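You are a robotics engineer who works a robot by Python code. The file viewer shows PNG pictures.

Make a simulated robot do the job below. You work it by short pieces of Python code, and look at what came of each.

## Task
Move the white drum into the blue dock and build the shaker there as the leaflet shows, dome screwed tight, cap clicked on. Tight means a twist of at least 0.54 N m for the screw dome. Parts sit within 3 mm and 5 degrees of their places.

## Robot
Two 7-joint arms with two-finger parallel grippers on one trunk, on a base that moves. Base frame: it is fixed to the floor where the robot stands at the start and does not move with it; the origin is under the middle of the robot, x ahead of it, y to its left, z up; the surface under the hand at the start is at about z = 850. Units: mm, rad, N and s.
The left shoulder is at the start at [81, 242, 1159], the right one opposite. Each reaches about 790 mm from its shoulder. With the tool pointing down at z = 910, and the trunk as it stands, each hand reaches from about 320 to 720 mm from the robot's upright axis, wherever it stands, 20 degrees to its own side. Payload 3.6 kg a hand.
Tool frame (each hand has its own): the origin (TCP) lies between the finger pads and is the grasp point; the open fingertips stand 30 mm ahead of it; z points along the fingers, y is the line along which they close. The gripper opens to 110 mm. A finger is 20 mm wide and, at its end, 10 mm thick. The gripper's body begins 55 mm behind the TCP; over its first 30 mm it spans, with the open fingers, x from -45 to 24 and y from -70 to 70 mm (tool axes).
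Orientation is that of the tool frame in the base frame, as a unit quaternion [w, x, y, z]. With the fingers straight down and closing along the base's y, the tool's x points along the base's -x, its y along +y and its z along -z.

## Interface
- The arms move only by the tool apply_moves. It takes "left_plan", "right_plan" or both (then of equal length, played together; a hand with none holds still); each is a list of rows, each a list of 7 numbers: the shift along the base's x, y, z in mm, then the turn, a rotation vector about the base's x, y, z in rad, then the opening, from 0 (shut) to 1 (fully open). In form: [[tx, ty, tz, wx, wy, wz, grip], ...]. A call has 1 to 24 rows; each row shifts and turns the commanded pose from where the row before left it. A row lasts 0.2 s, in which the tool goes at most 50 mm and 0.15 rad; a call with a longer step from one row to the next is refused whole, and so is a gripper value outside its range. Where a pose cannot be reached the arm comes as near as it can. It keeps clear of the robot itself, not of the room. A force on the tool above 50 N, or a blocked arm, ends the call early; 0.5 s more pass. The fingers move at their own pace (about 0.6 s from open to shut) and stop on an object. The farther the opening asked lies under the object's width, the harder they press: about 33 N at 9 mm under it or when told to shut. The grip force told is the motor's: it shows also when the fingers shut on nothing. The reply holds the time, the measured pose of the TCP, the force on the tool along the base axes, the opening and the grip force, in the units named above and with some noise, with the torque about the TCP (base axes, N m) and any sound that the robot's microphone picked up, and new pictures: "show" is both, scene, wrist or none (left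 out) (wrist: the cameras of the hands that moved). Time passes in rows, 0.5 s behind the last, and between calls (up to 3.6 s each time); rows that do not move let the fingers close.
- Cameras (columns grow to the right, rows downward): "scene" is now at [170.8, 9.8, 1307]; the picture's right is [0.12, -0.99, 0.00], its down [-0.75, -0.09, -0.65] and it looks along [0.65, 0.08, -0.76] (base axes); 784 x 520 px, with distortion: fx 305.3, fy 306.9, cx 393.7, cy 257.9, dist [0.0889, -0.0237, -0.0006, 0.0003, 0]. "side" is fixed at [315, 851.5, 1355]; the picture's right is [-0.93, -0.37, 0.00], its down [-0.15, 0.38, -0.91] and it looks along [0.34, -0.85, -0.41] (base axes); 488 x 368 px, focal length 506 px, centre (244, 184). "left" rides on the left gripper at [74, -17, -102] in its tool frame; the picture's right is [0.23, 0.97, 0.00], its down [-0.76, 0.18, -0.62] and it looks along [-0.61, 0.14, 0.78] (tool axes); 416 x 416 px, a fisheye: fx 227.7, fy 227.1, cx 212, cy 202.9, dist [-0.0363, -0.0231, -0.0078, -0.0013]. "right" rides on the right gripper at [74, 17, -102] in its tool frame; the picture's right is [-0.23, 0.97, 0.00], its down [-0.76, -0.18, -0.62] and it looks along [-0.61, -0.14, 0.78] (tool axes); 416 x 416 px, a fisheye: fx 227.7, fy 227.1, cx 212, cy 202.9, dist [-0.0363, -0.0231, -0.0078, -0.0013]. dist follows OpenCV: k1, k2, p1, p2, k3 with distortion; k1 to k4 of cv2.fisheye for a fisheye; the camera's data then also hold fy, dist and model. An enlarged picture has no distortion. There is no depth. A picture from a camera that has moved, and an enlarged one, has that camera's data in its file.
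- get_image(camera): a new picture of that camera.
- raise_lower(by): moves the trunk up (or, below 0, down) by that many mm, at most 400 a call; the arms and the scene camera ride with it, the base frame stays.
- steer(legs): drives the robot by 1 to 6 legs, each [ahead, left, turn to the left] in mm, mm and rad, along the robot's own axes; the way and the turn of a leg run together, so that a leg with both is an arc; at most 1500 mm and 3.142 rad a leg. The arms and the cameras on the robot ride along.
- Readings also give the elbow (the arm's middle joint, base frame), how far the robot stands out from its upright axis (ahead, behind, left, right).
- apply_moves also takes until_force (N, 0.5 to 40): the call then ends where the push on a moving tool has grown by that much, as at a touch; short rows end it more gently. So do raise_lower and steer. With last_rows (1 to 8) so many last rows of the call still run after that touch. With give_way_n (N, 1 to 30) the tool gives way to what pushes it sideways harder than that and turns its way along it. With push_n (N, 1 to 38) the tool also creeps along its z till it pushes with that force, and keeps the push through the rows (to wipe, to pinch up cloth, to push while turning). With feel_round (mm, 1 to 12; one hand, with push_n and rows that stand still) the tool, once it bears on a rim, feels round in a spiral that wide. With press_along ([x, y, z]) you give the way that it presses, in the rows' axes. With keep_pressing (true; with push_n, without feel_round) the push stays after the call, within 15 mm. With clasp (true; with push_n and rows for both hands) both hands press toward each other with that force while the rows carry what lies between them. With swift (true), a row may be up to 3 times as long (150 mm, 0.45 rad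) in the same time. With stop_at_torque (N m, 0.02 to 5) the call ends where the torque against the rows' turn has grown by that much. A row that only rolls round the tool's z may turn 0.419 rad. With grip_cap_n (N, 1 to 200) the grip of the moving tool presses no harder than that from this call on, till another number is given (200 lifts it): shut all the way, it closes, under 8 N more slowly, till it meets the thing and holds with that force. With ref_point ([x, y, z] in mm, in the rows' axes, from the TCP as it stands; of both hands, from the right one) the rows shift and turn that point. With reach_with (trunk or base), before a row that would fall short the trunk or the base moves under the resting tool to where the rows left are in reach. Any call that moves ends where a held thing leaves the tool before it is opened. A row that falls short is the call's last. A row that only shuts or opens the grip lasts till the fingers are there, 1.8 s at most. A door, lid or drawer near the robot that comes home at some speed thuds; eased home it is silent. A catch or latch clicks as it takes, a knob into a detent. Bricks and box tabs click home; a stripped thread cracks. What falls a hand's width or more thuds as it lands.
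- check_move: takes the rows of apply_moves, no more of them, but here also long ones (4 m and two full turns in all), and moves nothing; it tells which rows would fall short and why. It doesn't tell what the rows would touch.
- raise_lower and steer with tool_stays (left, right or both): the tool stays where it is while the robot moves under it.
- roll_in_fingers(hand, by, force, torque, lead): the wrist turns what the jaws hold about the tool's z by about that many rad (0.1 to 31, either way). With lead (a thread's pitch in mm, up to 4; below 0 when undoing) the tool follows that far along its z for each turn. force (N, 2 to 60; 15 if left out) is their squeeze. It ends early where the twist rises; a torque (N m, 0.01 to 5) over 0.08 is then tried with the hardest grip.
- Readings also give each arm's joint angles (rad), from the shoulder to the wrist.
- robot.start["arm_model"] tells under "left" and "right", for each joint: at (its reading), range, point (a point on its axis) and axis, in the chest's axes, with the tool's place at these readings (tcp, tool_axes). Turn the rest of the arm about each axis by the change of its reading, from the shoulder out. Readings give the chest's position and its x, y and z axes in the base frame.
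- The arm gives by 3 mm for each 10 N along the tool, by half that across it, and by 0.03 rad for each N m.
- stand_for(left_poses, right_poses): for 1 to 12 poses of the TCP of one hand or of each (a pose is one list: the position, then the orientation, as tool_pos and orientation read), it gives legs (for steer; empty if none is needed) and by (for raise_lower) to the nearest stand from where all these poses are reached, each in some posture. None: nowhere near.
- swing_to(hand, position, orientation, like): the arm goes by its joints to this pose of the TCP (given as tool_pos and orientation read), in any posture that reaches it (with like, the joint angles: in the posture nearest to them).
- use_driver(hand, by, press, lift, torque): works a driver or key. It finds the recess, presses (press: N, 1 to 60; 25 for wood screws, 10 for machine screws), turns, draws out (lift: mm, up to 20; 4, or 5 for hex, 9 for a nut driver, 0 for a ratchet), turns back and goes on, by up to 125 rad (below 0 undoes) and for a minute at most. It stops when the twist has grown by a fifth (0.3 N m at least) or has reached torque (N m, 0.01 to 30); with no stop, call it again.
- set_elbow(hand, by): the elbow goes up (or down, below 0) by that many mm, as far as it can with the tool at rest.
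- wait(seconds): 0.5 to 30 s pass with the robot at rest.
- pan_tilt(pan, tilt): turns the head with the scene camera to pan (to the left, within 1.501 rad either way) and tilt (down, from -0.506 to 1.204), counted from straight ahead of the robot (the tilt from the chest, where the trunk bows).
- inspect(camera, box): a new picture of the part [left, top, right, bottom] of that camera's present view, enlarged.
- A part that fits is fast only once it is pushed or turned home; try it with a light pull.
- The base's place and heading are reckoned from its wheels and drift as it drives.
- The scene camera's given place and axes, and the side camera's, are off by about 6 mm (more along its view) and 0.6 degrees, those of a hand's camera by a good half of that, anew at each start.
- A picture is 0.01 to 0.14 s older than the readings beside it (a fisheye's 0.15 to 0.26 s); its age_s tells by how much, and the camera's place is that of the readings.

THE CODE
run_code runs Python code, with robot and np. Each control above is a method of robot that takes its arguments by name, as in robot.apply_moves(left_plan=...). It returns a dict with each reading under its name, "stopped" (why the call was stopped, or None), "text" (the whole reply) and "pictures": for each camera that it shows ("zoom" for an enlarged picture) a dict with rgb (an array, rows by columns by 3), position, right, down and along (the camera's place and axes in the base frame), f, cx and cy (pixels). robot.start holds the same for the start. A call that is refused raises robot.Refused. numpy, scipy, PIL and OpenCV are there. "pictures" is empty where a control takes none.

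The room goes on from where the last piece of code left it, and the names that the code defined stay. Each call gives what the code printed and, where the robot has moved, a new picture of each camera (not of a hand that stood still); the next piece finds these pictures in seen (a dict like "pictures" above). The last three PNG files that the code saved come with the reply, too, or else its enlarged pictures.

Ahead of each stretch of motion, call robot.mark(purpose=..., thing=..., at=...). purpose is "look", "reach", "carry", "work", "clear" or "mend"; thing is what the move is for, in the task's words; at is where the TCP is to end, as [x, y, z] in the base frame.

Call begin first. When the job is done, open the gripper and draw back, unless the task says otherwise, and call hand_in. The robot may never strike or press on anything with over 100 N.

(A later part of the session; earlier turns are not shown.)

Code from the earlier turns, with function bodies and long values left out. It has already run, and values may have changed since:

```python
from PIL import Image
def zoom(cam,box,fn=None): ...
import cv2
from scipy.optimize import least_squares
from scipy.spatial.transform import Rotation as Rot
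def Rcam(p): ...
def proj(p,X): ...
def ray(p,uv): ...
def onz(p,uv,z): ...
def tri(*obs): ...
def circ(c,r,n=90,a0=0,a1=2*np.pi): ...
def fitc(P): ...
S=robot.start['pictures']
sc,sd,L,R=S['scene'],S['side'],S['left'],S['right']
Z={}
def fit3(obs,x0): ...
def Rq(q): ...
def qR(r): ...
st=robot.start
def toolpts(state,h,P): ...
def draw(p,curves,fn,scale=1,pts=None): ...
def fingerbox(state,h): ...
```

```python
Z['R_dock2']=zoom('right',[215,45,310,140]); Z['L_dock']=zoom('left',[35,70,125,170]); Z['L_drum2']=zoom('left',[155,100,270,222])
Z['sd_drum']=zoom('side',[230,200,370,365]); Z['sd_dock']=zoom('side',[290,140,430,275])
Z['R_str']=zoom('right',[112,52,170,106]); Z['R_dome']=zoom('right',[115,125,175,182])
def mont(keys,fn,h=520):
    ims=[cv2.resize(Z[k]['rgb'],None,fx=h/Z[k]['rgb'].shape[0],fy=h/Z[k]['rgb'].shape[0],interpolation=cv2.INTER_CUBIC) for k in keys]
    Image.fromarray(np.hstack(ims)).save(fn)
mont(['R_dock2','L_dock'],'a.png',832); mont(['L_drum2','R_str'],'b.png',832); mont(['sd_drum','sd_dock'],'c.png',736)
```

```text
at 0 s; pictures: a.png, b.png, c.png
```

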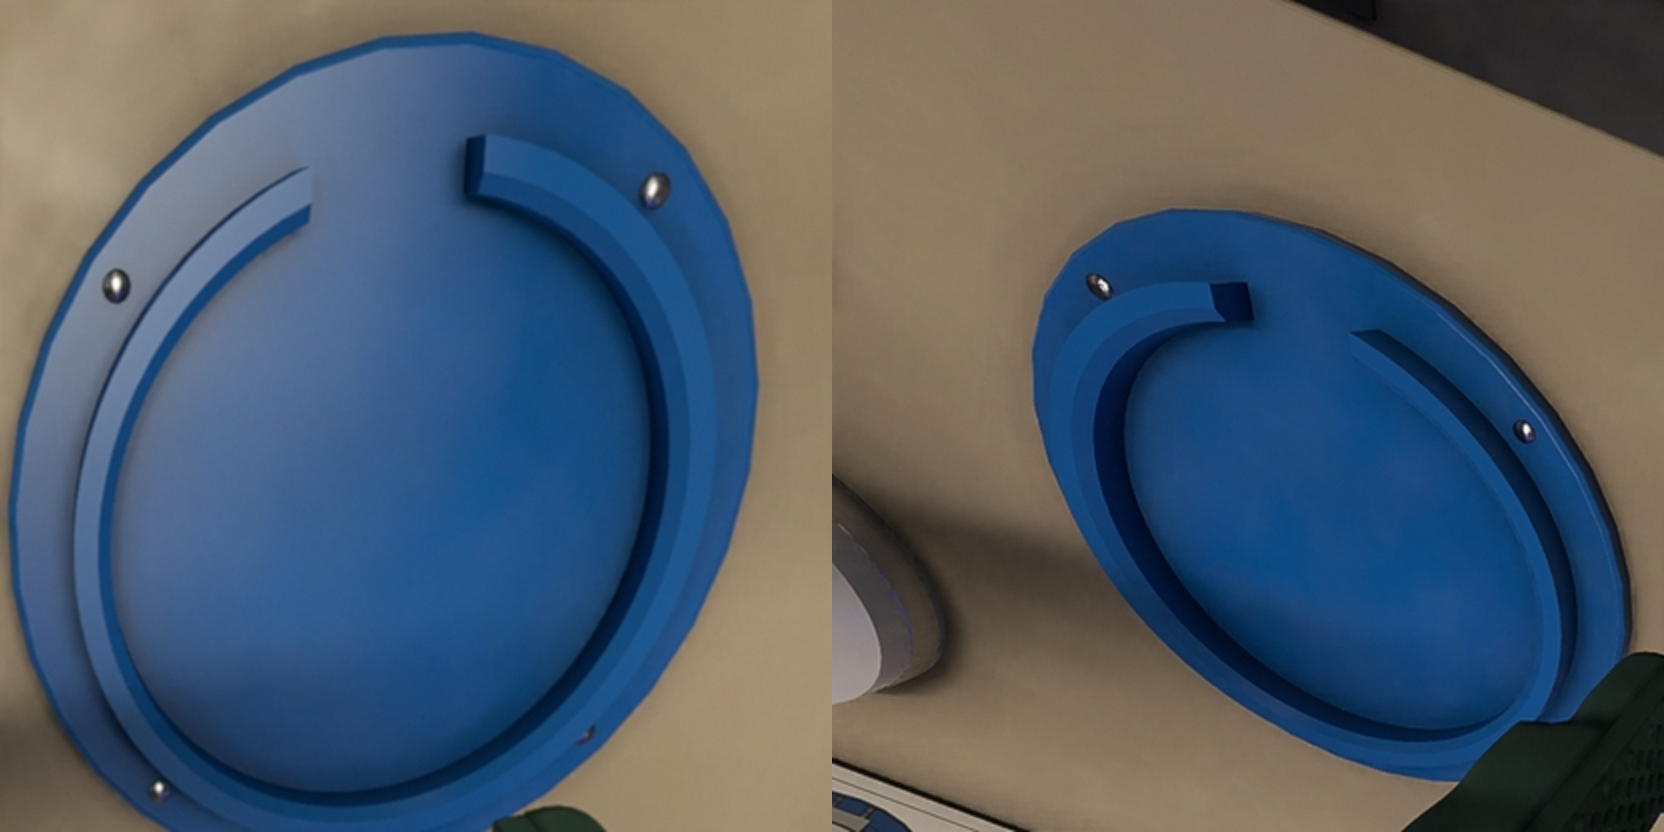

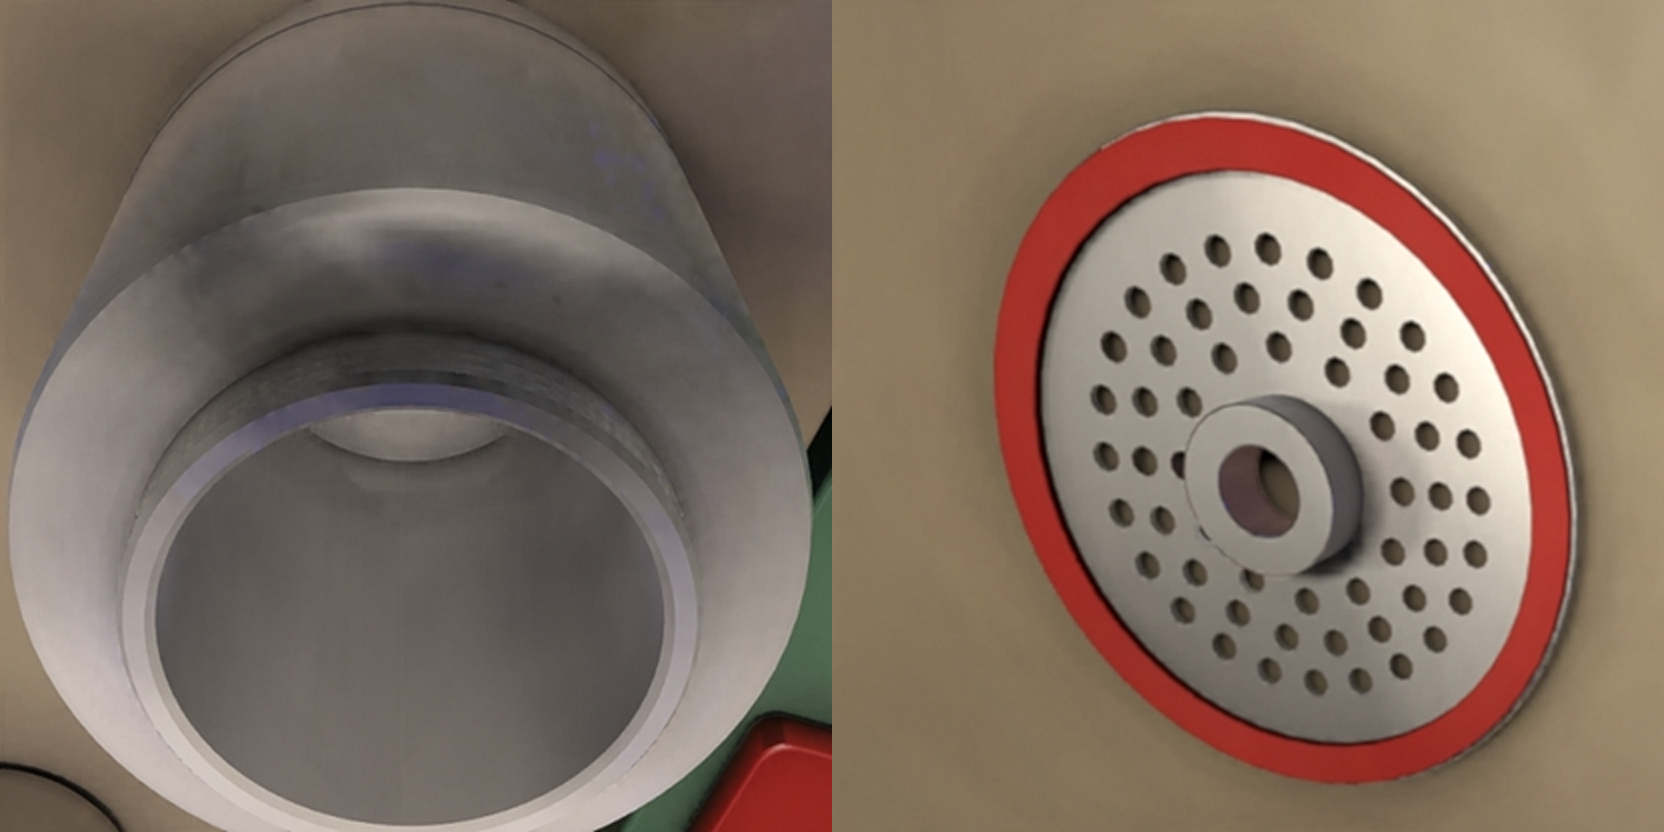

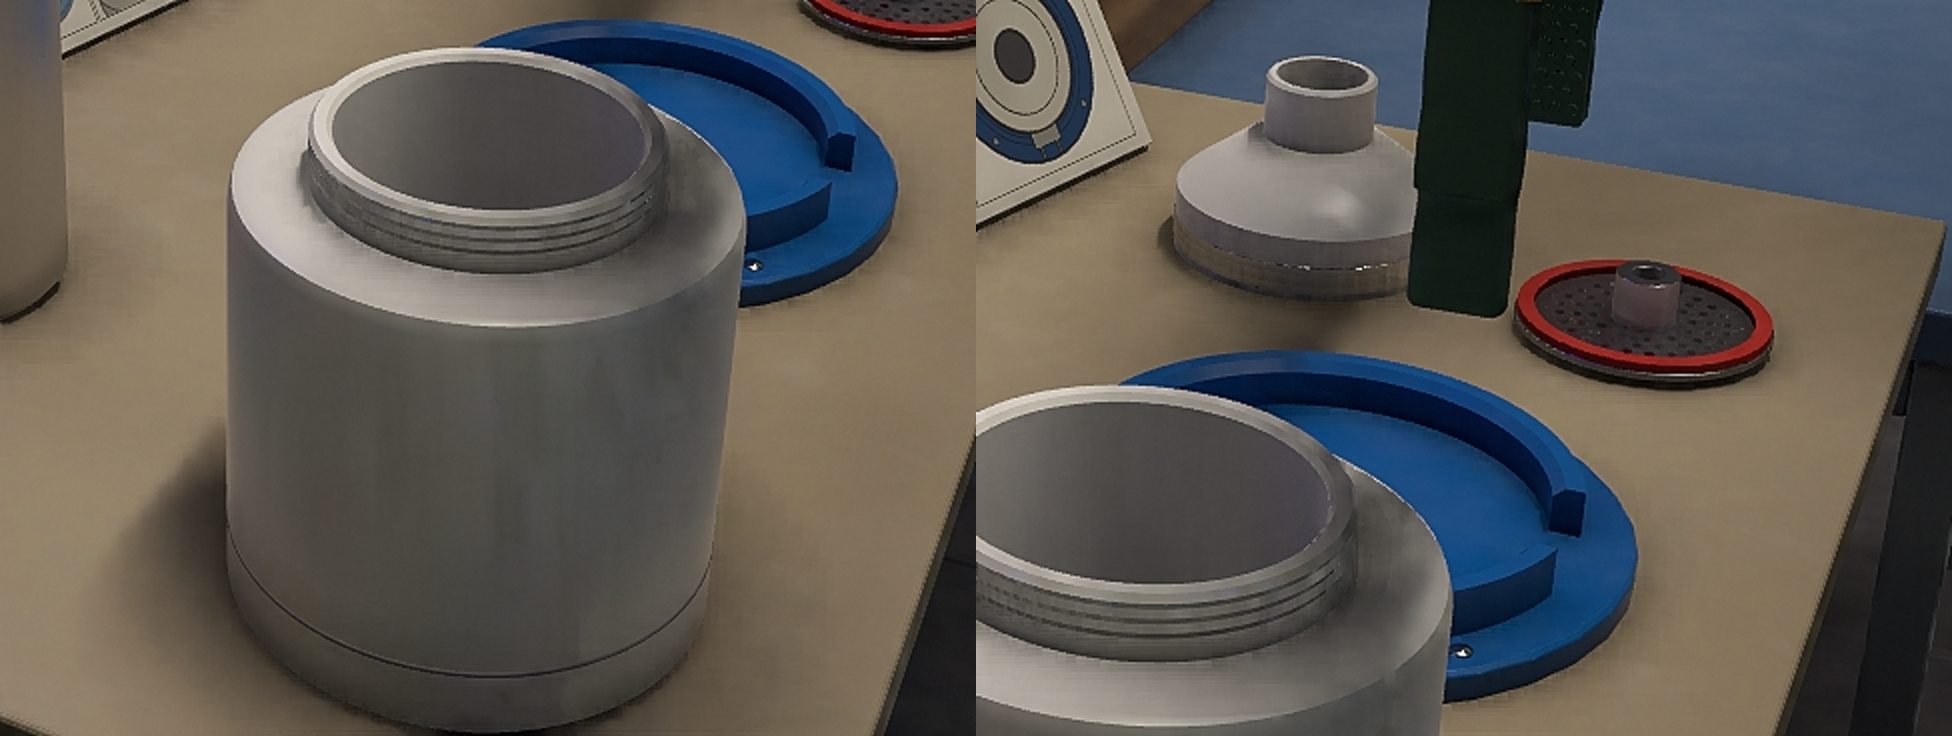

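```python
CAM={n:np.zeros(6) for n in ['scene','side','left','right']}
SIG={'scene':[4,4,6,.008,.008,.008],'side':[4,4,6,.008,.008,.008],'left':[2.2,2.2,3.5,.0045,.0045,.0045],'right':[2.2,2.2,3.5,.0045,.0045,.0045]}
def camof(k): return {'sc':'scene','sd':'side','L':'left','R':'right'}[k.split('_')[0]]
def cor(k,cams=None):
    p=Z[k]; d=(cams or CAM)[camof(k)]; Rm=Rcam(p); U,_,Vt=np.linalg.svd(Rm); Rm=U@Vt
    q=dict(p); q['position']=np.array(p['position'])+d[:3]@Rm
    R2=Rot.from_rotvec(d[3:]).as_matrix().T@Rm
    q['right'],q['down'],q['along']=R2; return q
PAR={}; PRI={}
OBS=[]   # (kind,key,spec,uv,sigma_px)
def val(v,P): return P[v] if isinstance(v,str) else v
def circres(p,c,r,uv):
    Pw=onz(p,uv,c[2]); a=np.arctan2(Pw[:,1]-c[1],Pw[:,0]-c[0])
    f=lambda a: proj(p,np.stack([c[0]+r*np.cos(a),c[1]+r*np.sin(a),np.full(len(a),c[2])],1))
    for _ in range(2):
        u=f(a); t=(f(a+1e-3)-u)/1e-3; a=a+np.clip(((uv-u)*t).sum(1)/(t*t).sum(1),-.3,.3)
    u=f(a); t=f(a+1e-3)-u; t/=np.linalg.norm(t,axis=1)[:,None]
    return (uv-u)[:,0]*t[:,1]-(uv-u)[:,1]*t[:,0]
def obsres(o,P,pc):
    kind,k,spec,uv,sg=o; p=pc[k]; uv=np.atleast_2d(np.array(uv,float))
    if kind=='p':
        X=spec(P) if callable(spec) else [val(v,P) for v in spec]
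        return (proj(p,X)-uv).ravel()/sg
    x,y,z,r=[val(v,P) for v in spec]
    return circres(p,[x,y,z],r,uv)/sg
def solve(free=None,cams=('scene','side','left','right'),obs=None,verbose=True):
    obs=OBS if obs is None else obs
    names=list(PAR) if free is None else list(free)
    x0=np.r_[[PAR[n] for n in names],np.concatenate([CAM[c]/np.array(SIG[c]) for c in cams]) if cams else []]
    keys={o[1] for o in obs}
    def un(x):
        P=dict(PAR); P.update(zip(names,x[:len(names)])); C=dict(CAM)
        for i,c in enumerate(cams): C[c]=x[len(names)+6*i:len(names)+6*i+6]*np.array(SIG[c])
        return P,C
    def res(x):
        P,C=un(x); pc={k:cor(k,C) for k in keys}
        out=[obsres(o,P,pc) for o in obs]
        out=[np.sign(r)*np.sqrt(2*4*(np.sqrt(1+r*r/4)-1)+1e-18) for r in out]
        out.append(x[len(names):]); out.append(np.array([(P[n]-m)/s for n,(m,s) in PRI.items() if n in names]))
        return np.concatenate(out)
    s=least_squares(res,x0); P,C=un(s.x); PAR.update(P); CAM.update(C)
    sd=np.sqrt(np.diag(np.linalg.pinv(s.jac.T@s.jac)))
    if verbose:
        print(', '.join(f"{n}={PAR[n]:.1f}±{e:.1f}" for n,e in zip(names,sd)))
        for c in cams: print(c,CAM[c][:3],np.degrees(CAM[c][3:]))
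        pc={k:cor(k) for k in keys}
        for o in obs:
            r=obsres(o,PAR,pc); 
            if np.sqrt(np.mean(r**2))>1.5: print('  high',o[0],o[1],o[2] if not callable(o[2]) else 'fn',np.round(np.sqrt(np.mean(r**2))*o[4],1))
def h(pts,dx=0,s=2): return [((u-dx+.5)/s-.5,(v+.5)/s-.5) for u,v in pts]
def addP(name,*ob):
    X,_=tri(*[(cor(k),uv) for k,uv in ob])
    for a,v in zip('xyz',X): PAR[name+a]=v
    for k,uv in ob: OBS.append(('p',k,(name+'x',name+'y',name+'z'),uv,1.0))
addP('sA',('sc_dock',(179,347)),('R_dock2',h([(655,189)])[0]),('L_dock',h([(1525,430)],832)[0]),('sd_dock',h([(1463,652)],976)[0]))
addP('sB',('sc_dock',(539,414)),('R_dock2',h([(117,285)])[0]),('L_dock',h([(1099,286)],832)[0]))
addP('g1t',('sc_dock',(412,411)),('R_dock2',h([(309,167)])[0]),('L_dock',h([(1212,283)],832)[0]),('sd_dock',h([(1585,491)],976)[0]))
addP('g1b',('sc_dock',(406,433)),('L_dock',h([(1248,283)],832)[0]),('sd_dock',h([(1582,537)],976)[0]))
addP('g2t',('sc_dock',(298,390)),('R_dock2',h([(486,134)])[0]),('L_dock',h([(1352,333)],832)[0]),('sd_dock',h([(1557,548)],976)[0]))
addP('g2b',('sc_dock',(296,411)),('R_dock2',h([(467,138)])[0]),('L_dock',h([(1379,329)],832)[0]),('sd_dock',h([(1553,594)],976)[0]))
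addP('pt',('sc_lin',(292,29)),('sd_lin',(114,53)))
PAR.update(dx=473,dy=255,dzi=1013,dri=47,dzs=997,dr=79,dzl=873,tz=850,kx=481,ky=-28,kz=858,kri=81,lx=719,ly=156,lz=1010,lro=52,lri=44,sx=391,sy=-245,sz=858,sro=52,sri=44,shz=872,shr=12,shi=6,mx=541,my=-283,mz=930,mri=19,msz=873,mr=61)
PRI['tz']=(850,3)
def C_(k,spec,uv,sg=1.2): OBS.append(('c',k,spec,uv,sg))
bore=('dx','dy','dzi','dri'); sh=('dx','dy','dzs','dr'); seam=('dx','dy','dzl','dr'); bot=('dx','dy','tz','dr')
C_('sc_drum',bore,[(163,150),(245,202),(408,103),(345,50)]); C_('L_drum2',bore,h([(156,615),(664,615),(410,826),(410,409)])); C_('sd_drum',bore,h([(331,125),(644,145),(480,60),(500,210)]))
C_('sc_drum',sh,[(102,205),(230,296),(493,130),(440,218),(430,48)]); C_('L_drum2',sh,h([(9,520),(812,520),(410,188),(200,816)])); C_('sd_drum',sh,h([(231,180),(510,327),(745,215)]))
C_('sc_drum',seam,[(340,470),(260,445),(470,431),(540,350)]); C_('L_drum2',seam,h([(410,3),(200,88),(620,88)])); C_('sd_drum',seam,h([(490,677),(260,585),(690,602)]))
C_('sc_drum',bot,[(360,494),(270,465),(480,455)],2)
kf=('kx','ky','kz','kri')
C_('sc_dock',kf,[(365,92),(230,138),(520,156)]); C_('R_dock2',kf,h([(651,440),(345,792),(600,268),(560,690)])); C_('L_dock',kf,h([(1125,420),(1430,727),(1250,645)],832)); C_('sd_dock',kf,h([(1330,405),(1520,480)],976))
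lo=('lx','ly','lz','lro'); li=('lx','ly','lz','lri')
C_('sc_lin',lo,[(278,200),(480,193),(380,147),(380,246)]); C_('sd_lin',lo,[(279,80),(431,72),(355,46),(355,105)])
C_('sc_lin',li,[(295,198),(463,193),(380,153),(380,238)]); C_('sd_lin',li,[(292,78),(419,74),(355,52),(355,100)])
so=('sx','sy','sz','sro'); si=('sx','sy','sz','sri'); ho=('sx','sy','shz','shr'); hi=('sx','sy','shz','shi')
C_('sc_rt',so,[(264,335),(483,420),(335,283),(415,478)]); C_('R_str',so,h([(994,370),(1568,530),(1225,117),(1350,783)],832)); C_('sd_dock',so,h([(1517,305),(1775,325),(1645,259)],976))
C_('R_str',ho,h([(1186,460),(1332,515),(1242,399),(1278,573)],832)); C_('sc_rt',ho,[(358,350),(417,368),(380,334),(398,385)]); C_('sd_dock',ho,h([(1617,272),(1680,276),(1648,286)],976))
C_('R_str',hi,h([(1219,478),(1299,505),(1250,445),(1270,537)],832))
mi=('mx','my','mz','mri'); ms=('mx','my','msz','mr')
C_('sc_rt',mi,[(388,61),(468,82),(415,44),(440,97)]); C_('sd_dock',mi,h([(1274,73),(1370,76),(1322,58),(1322,91)],976)); C_('R_rt',mi,[(228,363),(269,369),(247,349),(251,384)])
C_('sc_rt',ms,[(277,105),(496,165),(420,214),(345,55),(320,175)]); C_('sd_dock',ms,h([(1177,185),(1330,241),(1230,224)],976))
# finger tip ends (pad face, tip corners)
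def fp(hh,P): return lambda Q,X=toolpts(st,hh,P): X
OBS.append(('p','sc_lf',fp('left',[[-10,55.1,30]]),h([(464,563)],0,1.5),2.5))
OBS.append(('p','sc_lf',fp('left',[[10,55.1,30]]),h([(402,622)],0,1.5),2.5))
OBS.append(('p','sc_lf',fp('left',[[10,-55.1,30]]),h([(946,669)],0,1.5),2.5))
OBS.append(('p','sc_rf',fp('right',[[10,55,30]]),h([(151,637)],0,1.5),2.5))
OBS.append(('p','sc_rf',fp('right',[[-10,-55,30]]),h([(663,623)],0,1.5),2.5))
OBS.append(('p','sc_rf',fp('right',[[10,-55,30]]),h([(700,673)],0,1.5),2.5))
OBS.append(('p','sd_f',fp('left',[[0,65,30]]),h([(359,676)],0,2),3))
solve()
```

```text
code11:43: RuntimeWarning: invalid value encountered in sqrt
  sd=np.sqrt(np.diag(np.linalg.pinv(s.jac.T@s.jac)))
sAx=416.4±0.9, sAy=51.5±0.5, sAz=860.5±1.4, sBx=404.1±1.1, sBy=-90.8±0.7, sBz=862.1±1.7, g1tx=391.0±1.0, g1ty=-40.1±0.6, g1tz=877.9±1.4, g1bx=390.8±1.0, g1by=-40.0±0.6, g1bz=860.1±1.5, g2tx=394.6±0.9, g2ty=3.0±0.5, g2tz=877.6±1.4, g2bx=394.6±0.9, g2by=2.9±0.5, g2bz=860.3±1.5, ptx=860.6±2.2, pty=238.2±1.3, ptz=1035.6±1.5, dx=475.5±0.8, dy=255.5±0.7, dzi=1015.2±0.8, dri=47.7±0.2, dzs=997.4±0.8, dr=78.8±0.3, dzl=870.9±1.3, tz=849.1±1.6, kx=481.8±1.2, ky=-25.3±0.7, kz=860.1±2.0, kri=81.6±0.8, lx=721.9±1.6, ly=158.4±0.8, lz=1010.1±1.2, lro=52.5±0.4, lri=43.9±0.4, sx=393.3±1.2, sy=-244.1±1.3, sz=859.0±2.0, sro=51.5±0.3, sri=300191.9±nan, shz=876.0±1.9, shr=13.0±0.2, shi=6.9±0.2, mx=543.2±1.8, my=-282.3±1.6, mz=929.7±1.9, mri=20.1±0.3, msz=876.8±2.0, mr=60.4±0.4
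scene [0.33 2.25 0.27] [ 0.38 -0.08 -0.11]
side [-2.27  0.45  5.79] [ 0.01 -0.13  0.08]
left [-2.25  0.47  2.51] [-0.36  0.08 -0.17]
right [ 1.97  0.12 -0.26] [0.06 0.2  0.03]
  high c sc_drum ('dx', 'dy', 'dzs', 'dr') 2.2
at 0 s; pictures: none, as the robot has not moved
```

```python
del PAR['sri']
solve()
P=PAR
def cc(spec,**k): x,y,z,r=[val(v,PAR) for v in spec]; return circ([x,y,z],r,**k)
Z['sc_lug']=zoom('scene',[300,228,345,272]); Z['R_lug2']=zoom('right',[350,100,390,140])
mont(['sc_lug','R_lug2'],'a.png',1040)
draw(cor('sc_drum'),[cc(s) for s in (bore,sh,seam,bot)],'b.png',1.5)
draw(cor('sc_dock'),[cc(kf),circ([P['kx'],P['ky'],877.7],92),circ([P['kx'],P['ky'],877.7],85)],'c.png',1.5)
gm=(np.array([P['g1tx'],P['g1ty']])+[P['g2tx'],P['g2ty']])/2; print('gap az',np.degrees(np.arctan2(gm[1]-P['ky'],gm[0]-P['kx'])), np.degrees(np.arctan2(P['sAy']-P['sBy'],P['sAx']-P['sBx']))+90)
print(Z['sc_lug']['rgb'].shape)
```

```text
sAx=416.4±0.9, sAy=51.5±0.5, sAz=860.5±1.4, sBx=404.1±1.1, sBy=-90.8±0.7, sBz=862.1±1.7, g1tx=391.0±1.0, g1ty=-40.1±0.6, g1tz=877.9±1.4, g1bx=390.8±1.0, g1by=-40.0±0.6, g1bz=860.1±1.5, g2tx=394.6±0.9, g2ty=3.0±0.5, g2tz=877.6±1.4, g2bx=394.6±0.9, g2by=2.9±0.5, g2bz=860.3±1.5, ptx=860.6±2.2, pty=238.2±1.3, ptz=1035.6±1.5, dx=475.5±0.8, dy=255.5±0.7, dzi=1015.2±0.8, dri=47.7±0.2, dzs=997.4±0.8, dr=78.8±0.3, dzl=870.9±1.3, tz=849.1±1.6, kx=481.8±1.2, ky=-25.3±0.7, kz=860.1±2.0, kri=81.6±0.8, lx=721.9±1.6, ly=158.4±0.8, lz=1010.1±1.2, lro=52.5±0.4, lri=43.9±0.4, sx=393.3±1.2, sy=-244.1±1.3, sz=859.0±2.0, sro=51.5±0.3, shz=876.0±1.9, shr=13.0±0.2, shi=6.9±0.2, mx=543.2±1.8, my=-282.3±1.6, mz=929.7±1.9, mri=20.1±0.3, msz=876.8±2.0, mr=60.4±0.4
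scene [0.33 2.25 0.27] [ 0.38 -0.08 -0.11]
side [-2.27  0.45  5.79] [ 0.01 -0.13  0.08]
left [-2.25  0.47  2.51] [-0.36  0.08 -0.17]
right [ 1.97  0.12 -0.26] [0.06 0.2  0.03]
  high c sc_drum ('dx', 'dy', 'dzs', 'dr') 2.2
gap az 175.63470808015936 175.03965892850226
(521, 784, 3)
at 0 s; pictures: b.png, c.png
```

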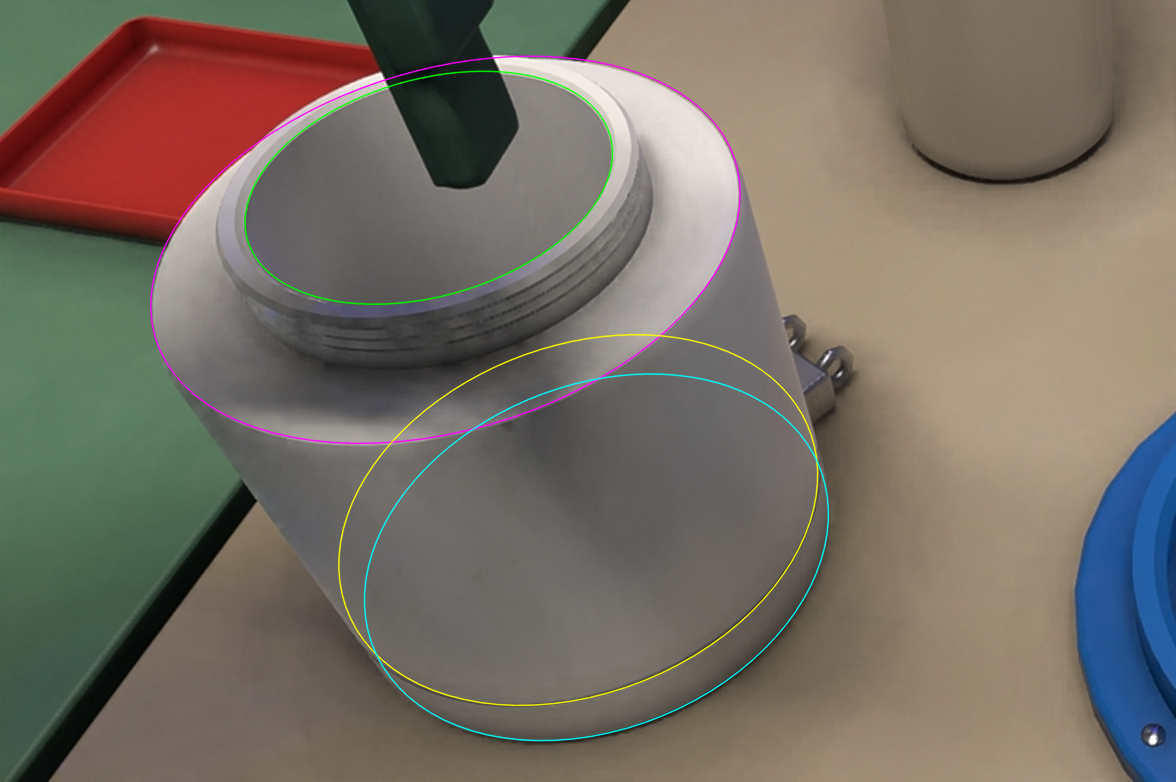

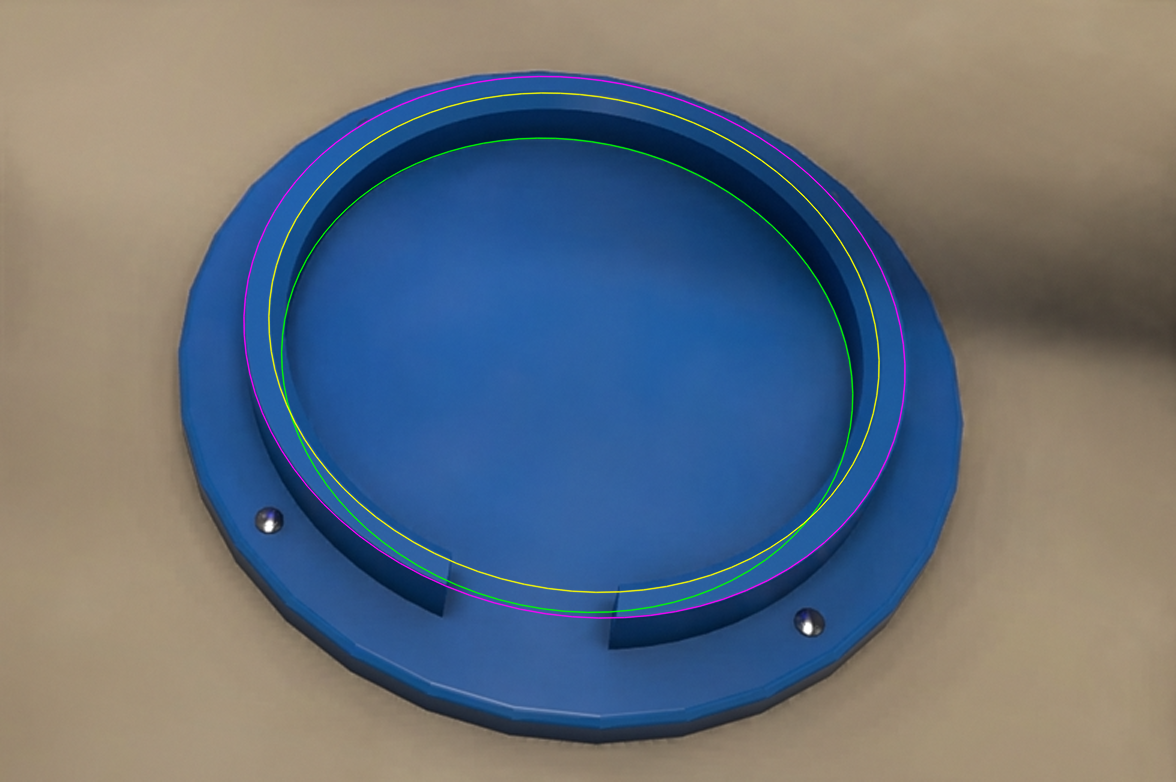

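View /workdir/runs/start0/a.png

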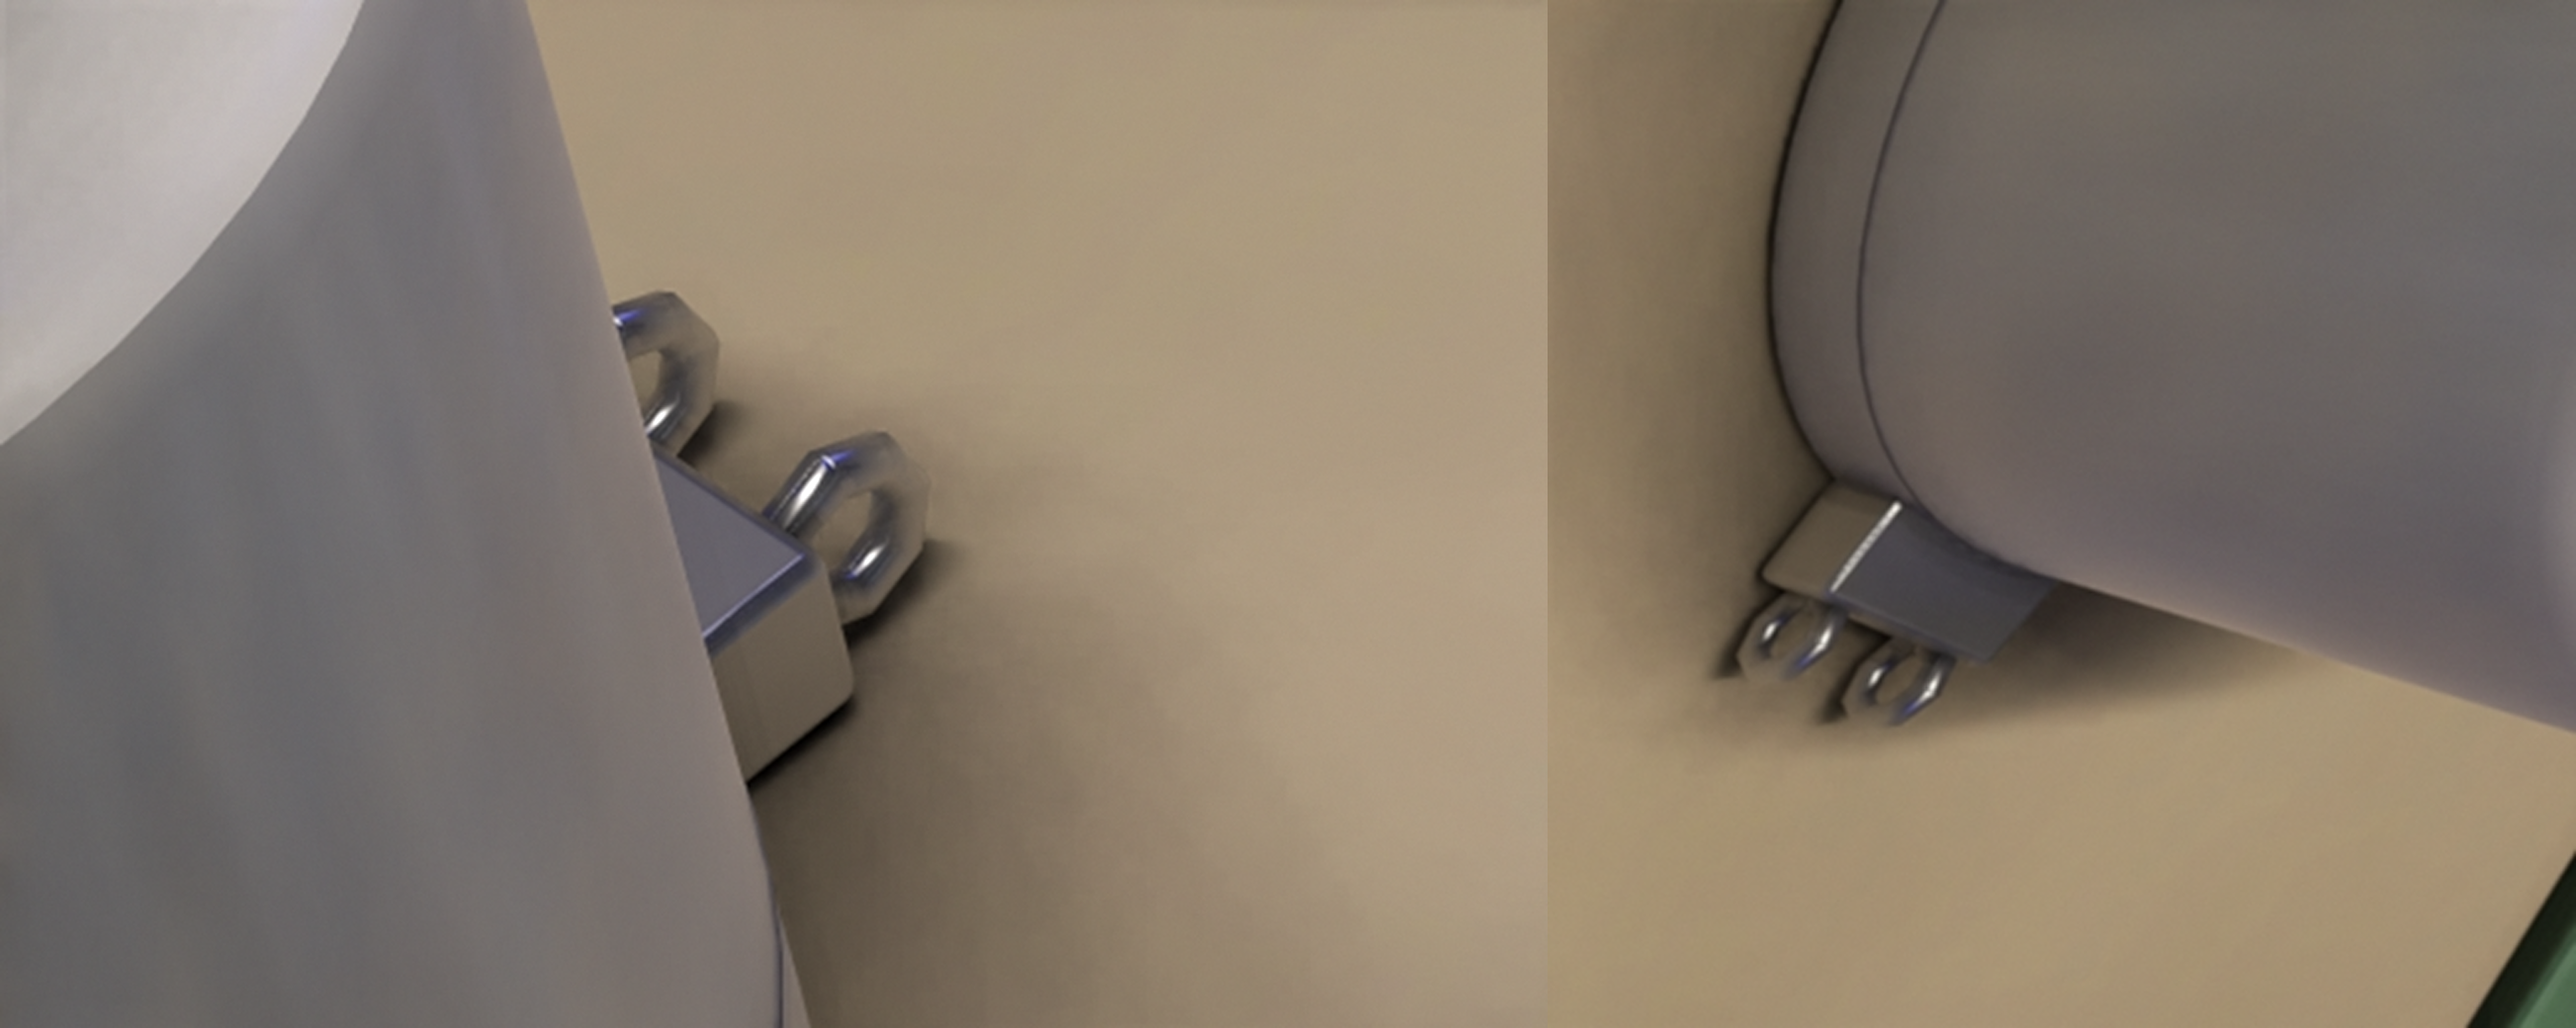

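```python
k=2605/2576; w1=round(784*1040/521)
a=lambda u,v:((u*k+.5)/(1040/521)-.5,(v*k+.5)/(1040/521)-.5)
b=lambda u,v:((u*k-w1+.5)/2.5-.5,(v*k+.5)/2.5-.5)
c1,e=tri((cor('sc_lug'),a(808,556)),(cor('R_lug2'),b(1828,594))); print(c1,e)
c1b,e=tri((cor('sc_lug'),a(855,695)),(cor('R_lug2'),b(1762,574))); print(c1b,e)
c2=onz(cor('R_lug2'),b(1984,664),c1[2])[0]; print(c2,np.linalg.norm(c2-c1))
m=(c1+c2)/2; print('lug az',np.degrees(np.arctan2(m[1]-P['dy'],m[0]-P['dx'])),np.hypot(m[1]-P['dy'],m[0]-P['dx']), np.degrees(np.arctan2(*(c2-c1)[[1,0]]))-90)
r1,_=tri((cor('sc_lug'),a(845,530)),(cor('R_lug2'),b(1795,635))); r2,_=tri((cor('sc_lug'),a(640,385)),(cor('R_lug2'),b(1900,682))); m=(r1+r2)/2
print(r1,r2,np.degrees(np.arctan2(m[1]-P['dy'],m[0]-P['dx'])))
# cap
Z['sd_cap']=zoom('side',[35,200,115,260]); Z['sc_cap']=zoom('scene',[345,115,405,165])
mont(['sd_cap','sc_cap'],'a.png',520)
R0=Rq([0,0,1,0])
def ori(yaw,tilt=None):
    r=Rot.from_euler('z',yaw,degrees=True)*R0
    return r if tilt is None else Rot.from_rotvec(tilt)*r
def pose(p,r): return [float(v) for v in p]+qR(r)
for nm,ps in dict(liner=[pose([722,158,1015],ori(0)),pose([722,158,1060],ori(0))],paddle=[pose([860,238,1045],ori(0))],cap=[pose([980,154,885],ori(0))]).items():
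    print(nm,robot.stand_for(left_poses=ps)['text'])
```

```text
[546.36 190.82 866.7 ] [0.3333483087638489, 0.3333483087639863]
[546.34 189.88 849.71] [0.12148719967887434, 0.12148719967869002]
[565.8  222.34 866.7 ] 37.032629811360245
lug az -31.26495239542787 94.31140521437517 -31.67411869730018
[554.98 191.22 860.63] [568.26 212.52 861.46] -31.913029632896038
liner legs: [[150.0, 0.0, 0.0], [0.0, 0.0, -0.262]]
by: 0.0
paddle legs: [[225.0, 0.0, 0.0], [0.0, 0.0, -0.524]]
by: 100.0
cap legs: [[225.0, 75.0, 0.0], [0.0, 0.0, -1.047]]
by: 100.0
at 0 s; pictures: scene, side, a.png
```

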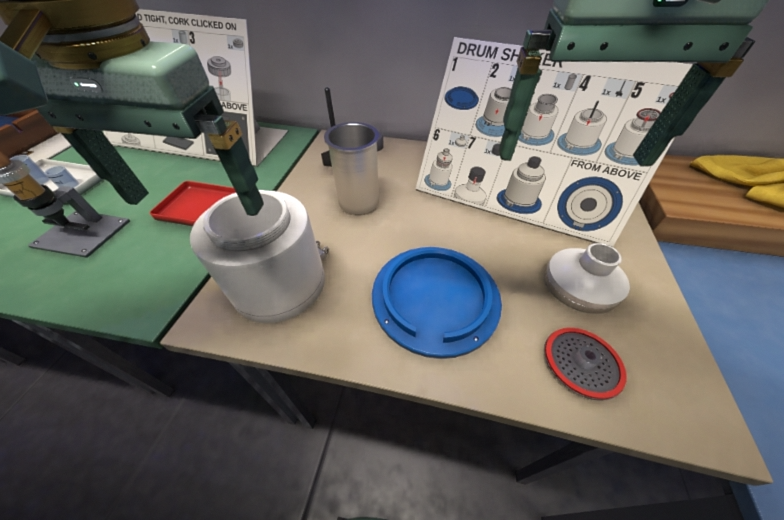

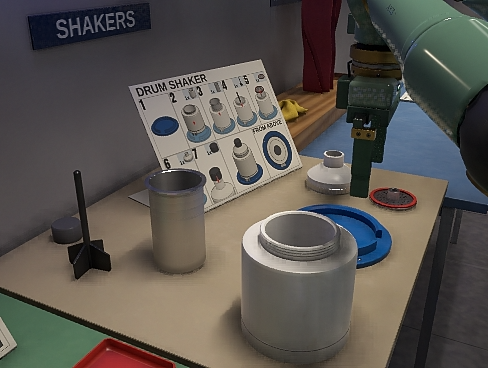

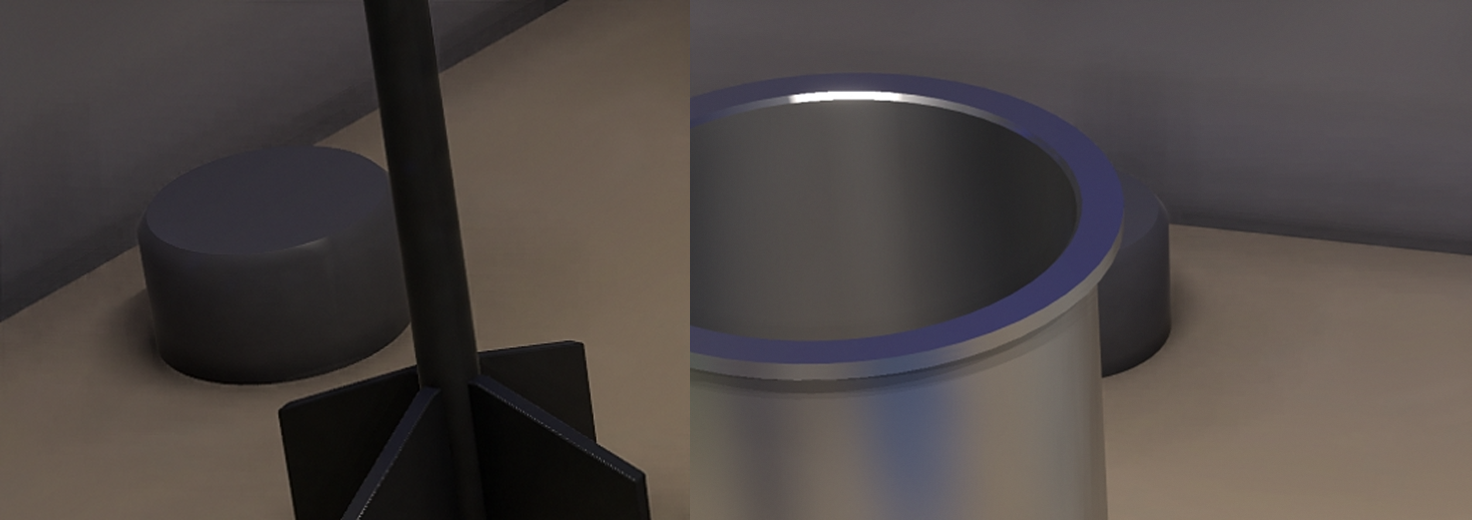

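```python
Z['L_base']=zoom('left',[90,0,300,90]); Z['R_base']=zoom('right',[110,0,330,80]); Z['sc_low']=zoom('scene',[150,330,784,520])
def gam(im,g=0.55): return (255*(im/255.)**g).astype(np.uint8)
Image.fromarray(gam(np.hstack([cv2.resize(Z[k]['rgb'],None,fx=2,fy=2) for k in ['L_base','R_base']]))).save('a.png')
Image.fromarray(gam(Z['sc_low']['rgb'])).save('b.png')
print(onz(cor('sc_dock'),[(300,372),(413,392)],875))
tp=onz(cor('sd_cap'),h([(146,225),(230,254),(320,240),(300,147),(200,163),(375,165)],0,520/368),880); print(fitc(tp))
tp=onz(cor('sd_cap'),h([(160,355),(240,384),(330,371),(400,333)],0,520/368),850); print(fitc(tp))
tp=onz(cor('sc_cap'),h([(1170,330),(1150,357),(1105,376)],690,1),850); print(tp)
print(onz(cor('sd_cap'),h([(0,320),(560,3)],0,520/368),850), onz(cor('sc_cap'),h([(1180,224),(1470,254)],690,1),850))
```

```text
[[403.59   2.6  875.  ]
 [400.45 -40.63 875.  ]]
(np.float64(973.2947561296063), np.float64(163.47235211823227), np.float64(26.269091502992097), np.float64(0.6056344545499843))
(np.float64(970.4397859323212), np.float64(165.80398720267613), np.float64(28.437120093716448), np.float64(0.00016557845483573482))
[[969.76 137.95 850.  ]
 [955.65 141.18 850.  ]
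 [944.91 151.41 850.  ]]
[[1032.14  190.01  850.  ]
 [1015.5     2.36  850.  ]] [[1025.76  143.34  850.  ]
 [1019.25   62.5   850.  ]]
at 0 s; pictures: a.png, b.png
```

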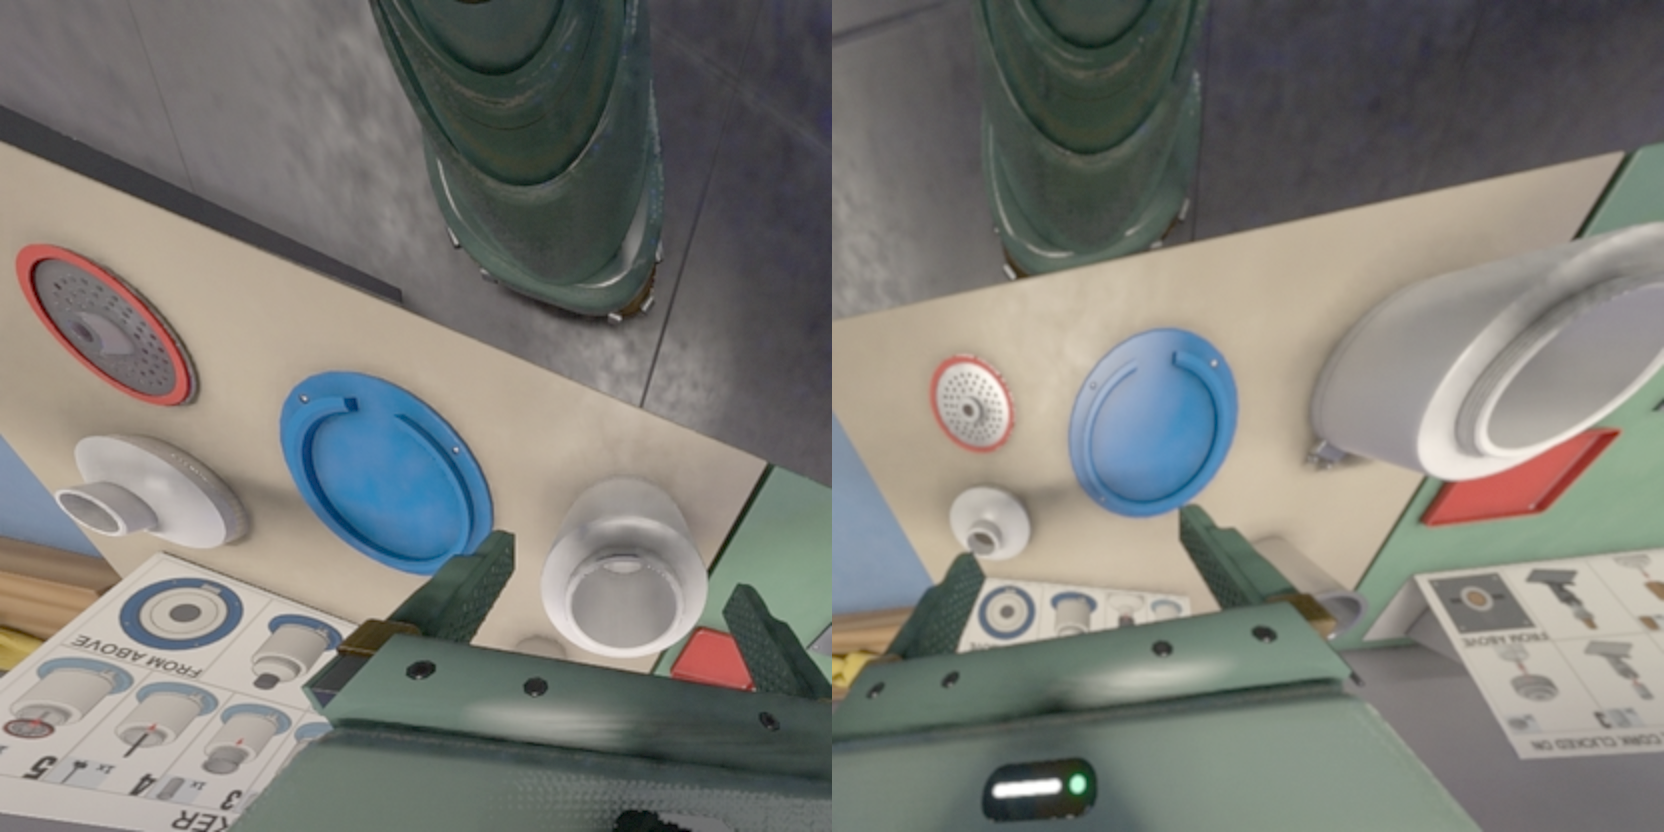

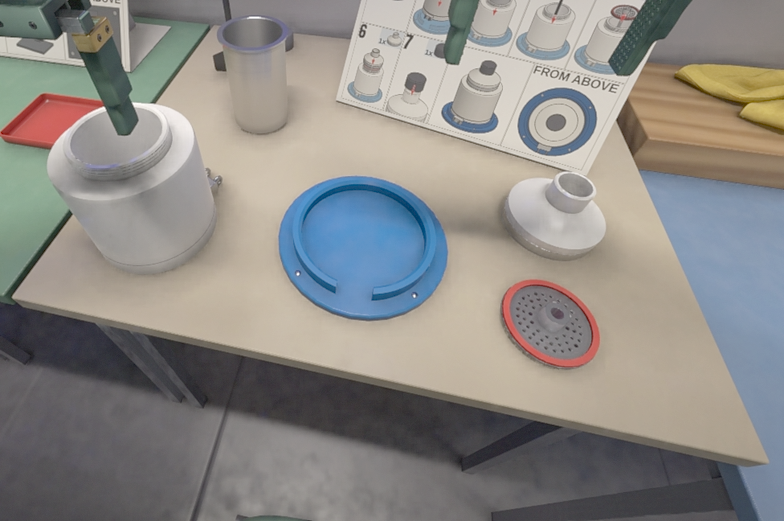

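```python
Lb,Rb=cor('L_base'),cor('R_base')
for nm,l,r in [('base front',(555,305),(1085,262)),('tip1',(530,185),(1085,195)),('tip1b',(520,170),(1085,142)),('tip2',(505,75),(1090,45))]:
    print(nm,tri((Lb,h([l])[0]),(Rb,h([r],832)[0])))
print('wheels', onz(Lb,h([(615,320),(487,278),(650,303)]),100))
print('table legs on the floor', onz(sc,[(310,425),(517,478),(165,392)],0))
print('base front in scene', onz(sc,[(372,518)],200),onz(sc,[(372,518)],300))
Z['L_base2']=zoom('left',[130,0,225,28]); Z['R_base2']=zoom('right',[170,0,270,22])
Image.fromarray(gam(np.hstack([cv2.resize(Z[k]['rgb'],None,fx=2,fy=2) for k in ['L_base2','R_base2']]))).save('a.png')
```

```text
base front (array([168.57, -19.96,  32.25]), [20.968953718114975, 20.968953718114896])
tip1 (array([ 86.44, -22.64, 277.92]), [14.827399781475746, 14.827399781475687])
tip1b (array([ 79.79, -17.67, 375.85]), [6.1766020796773695, 6.176602079677398])
tip2 (array([ 44.29,  -6.26, 487.57]), [5.10571939495129, 5.105719394951347])
wheels [[ 186.86  160.13  100.  ]
 [ 189.   -172.38  100.  ]
 [ 135.09  243.38  100.  ]]
table legs on the floor [[ 425.2   358.81    0.  ]
 [ 361.16 -388.79    0.  ]
 [ 483.19  960.34    0.  ]]
base front in scene [[195.08  71.71 200.  ]] [[192.88  66.12 300.  ]]
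at 0 s; pictures: a.png
```

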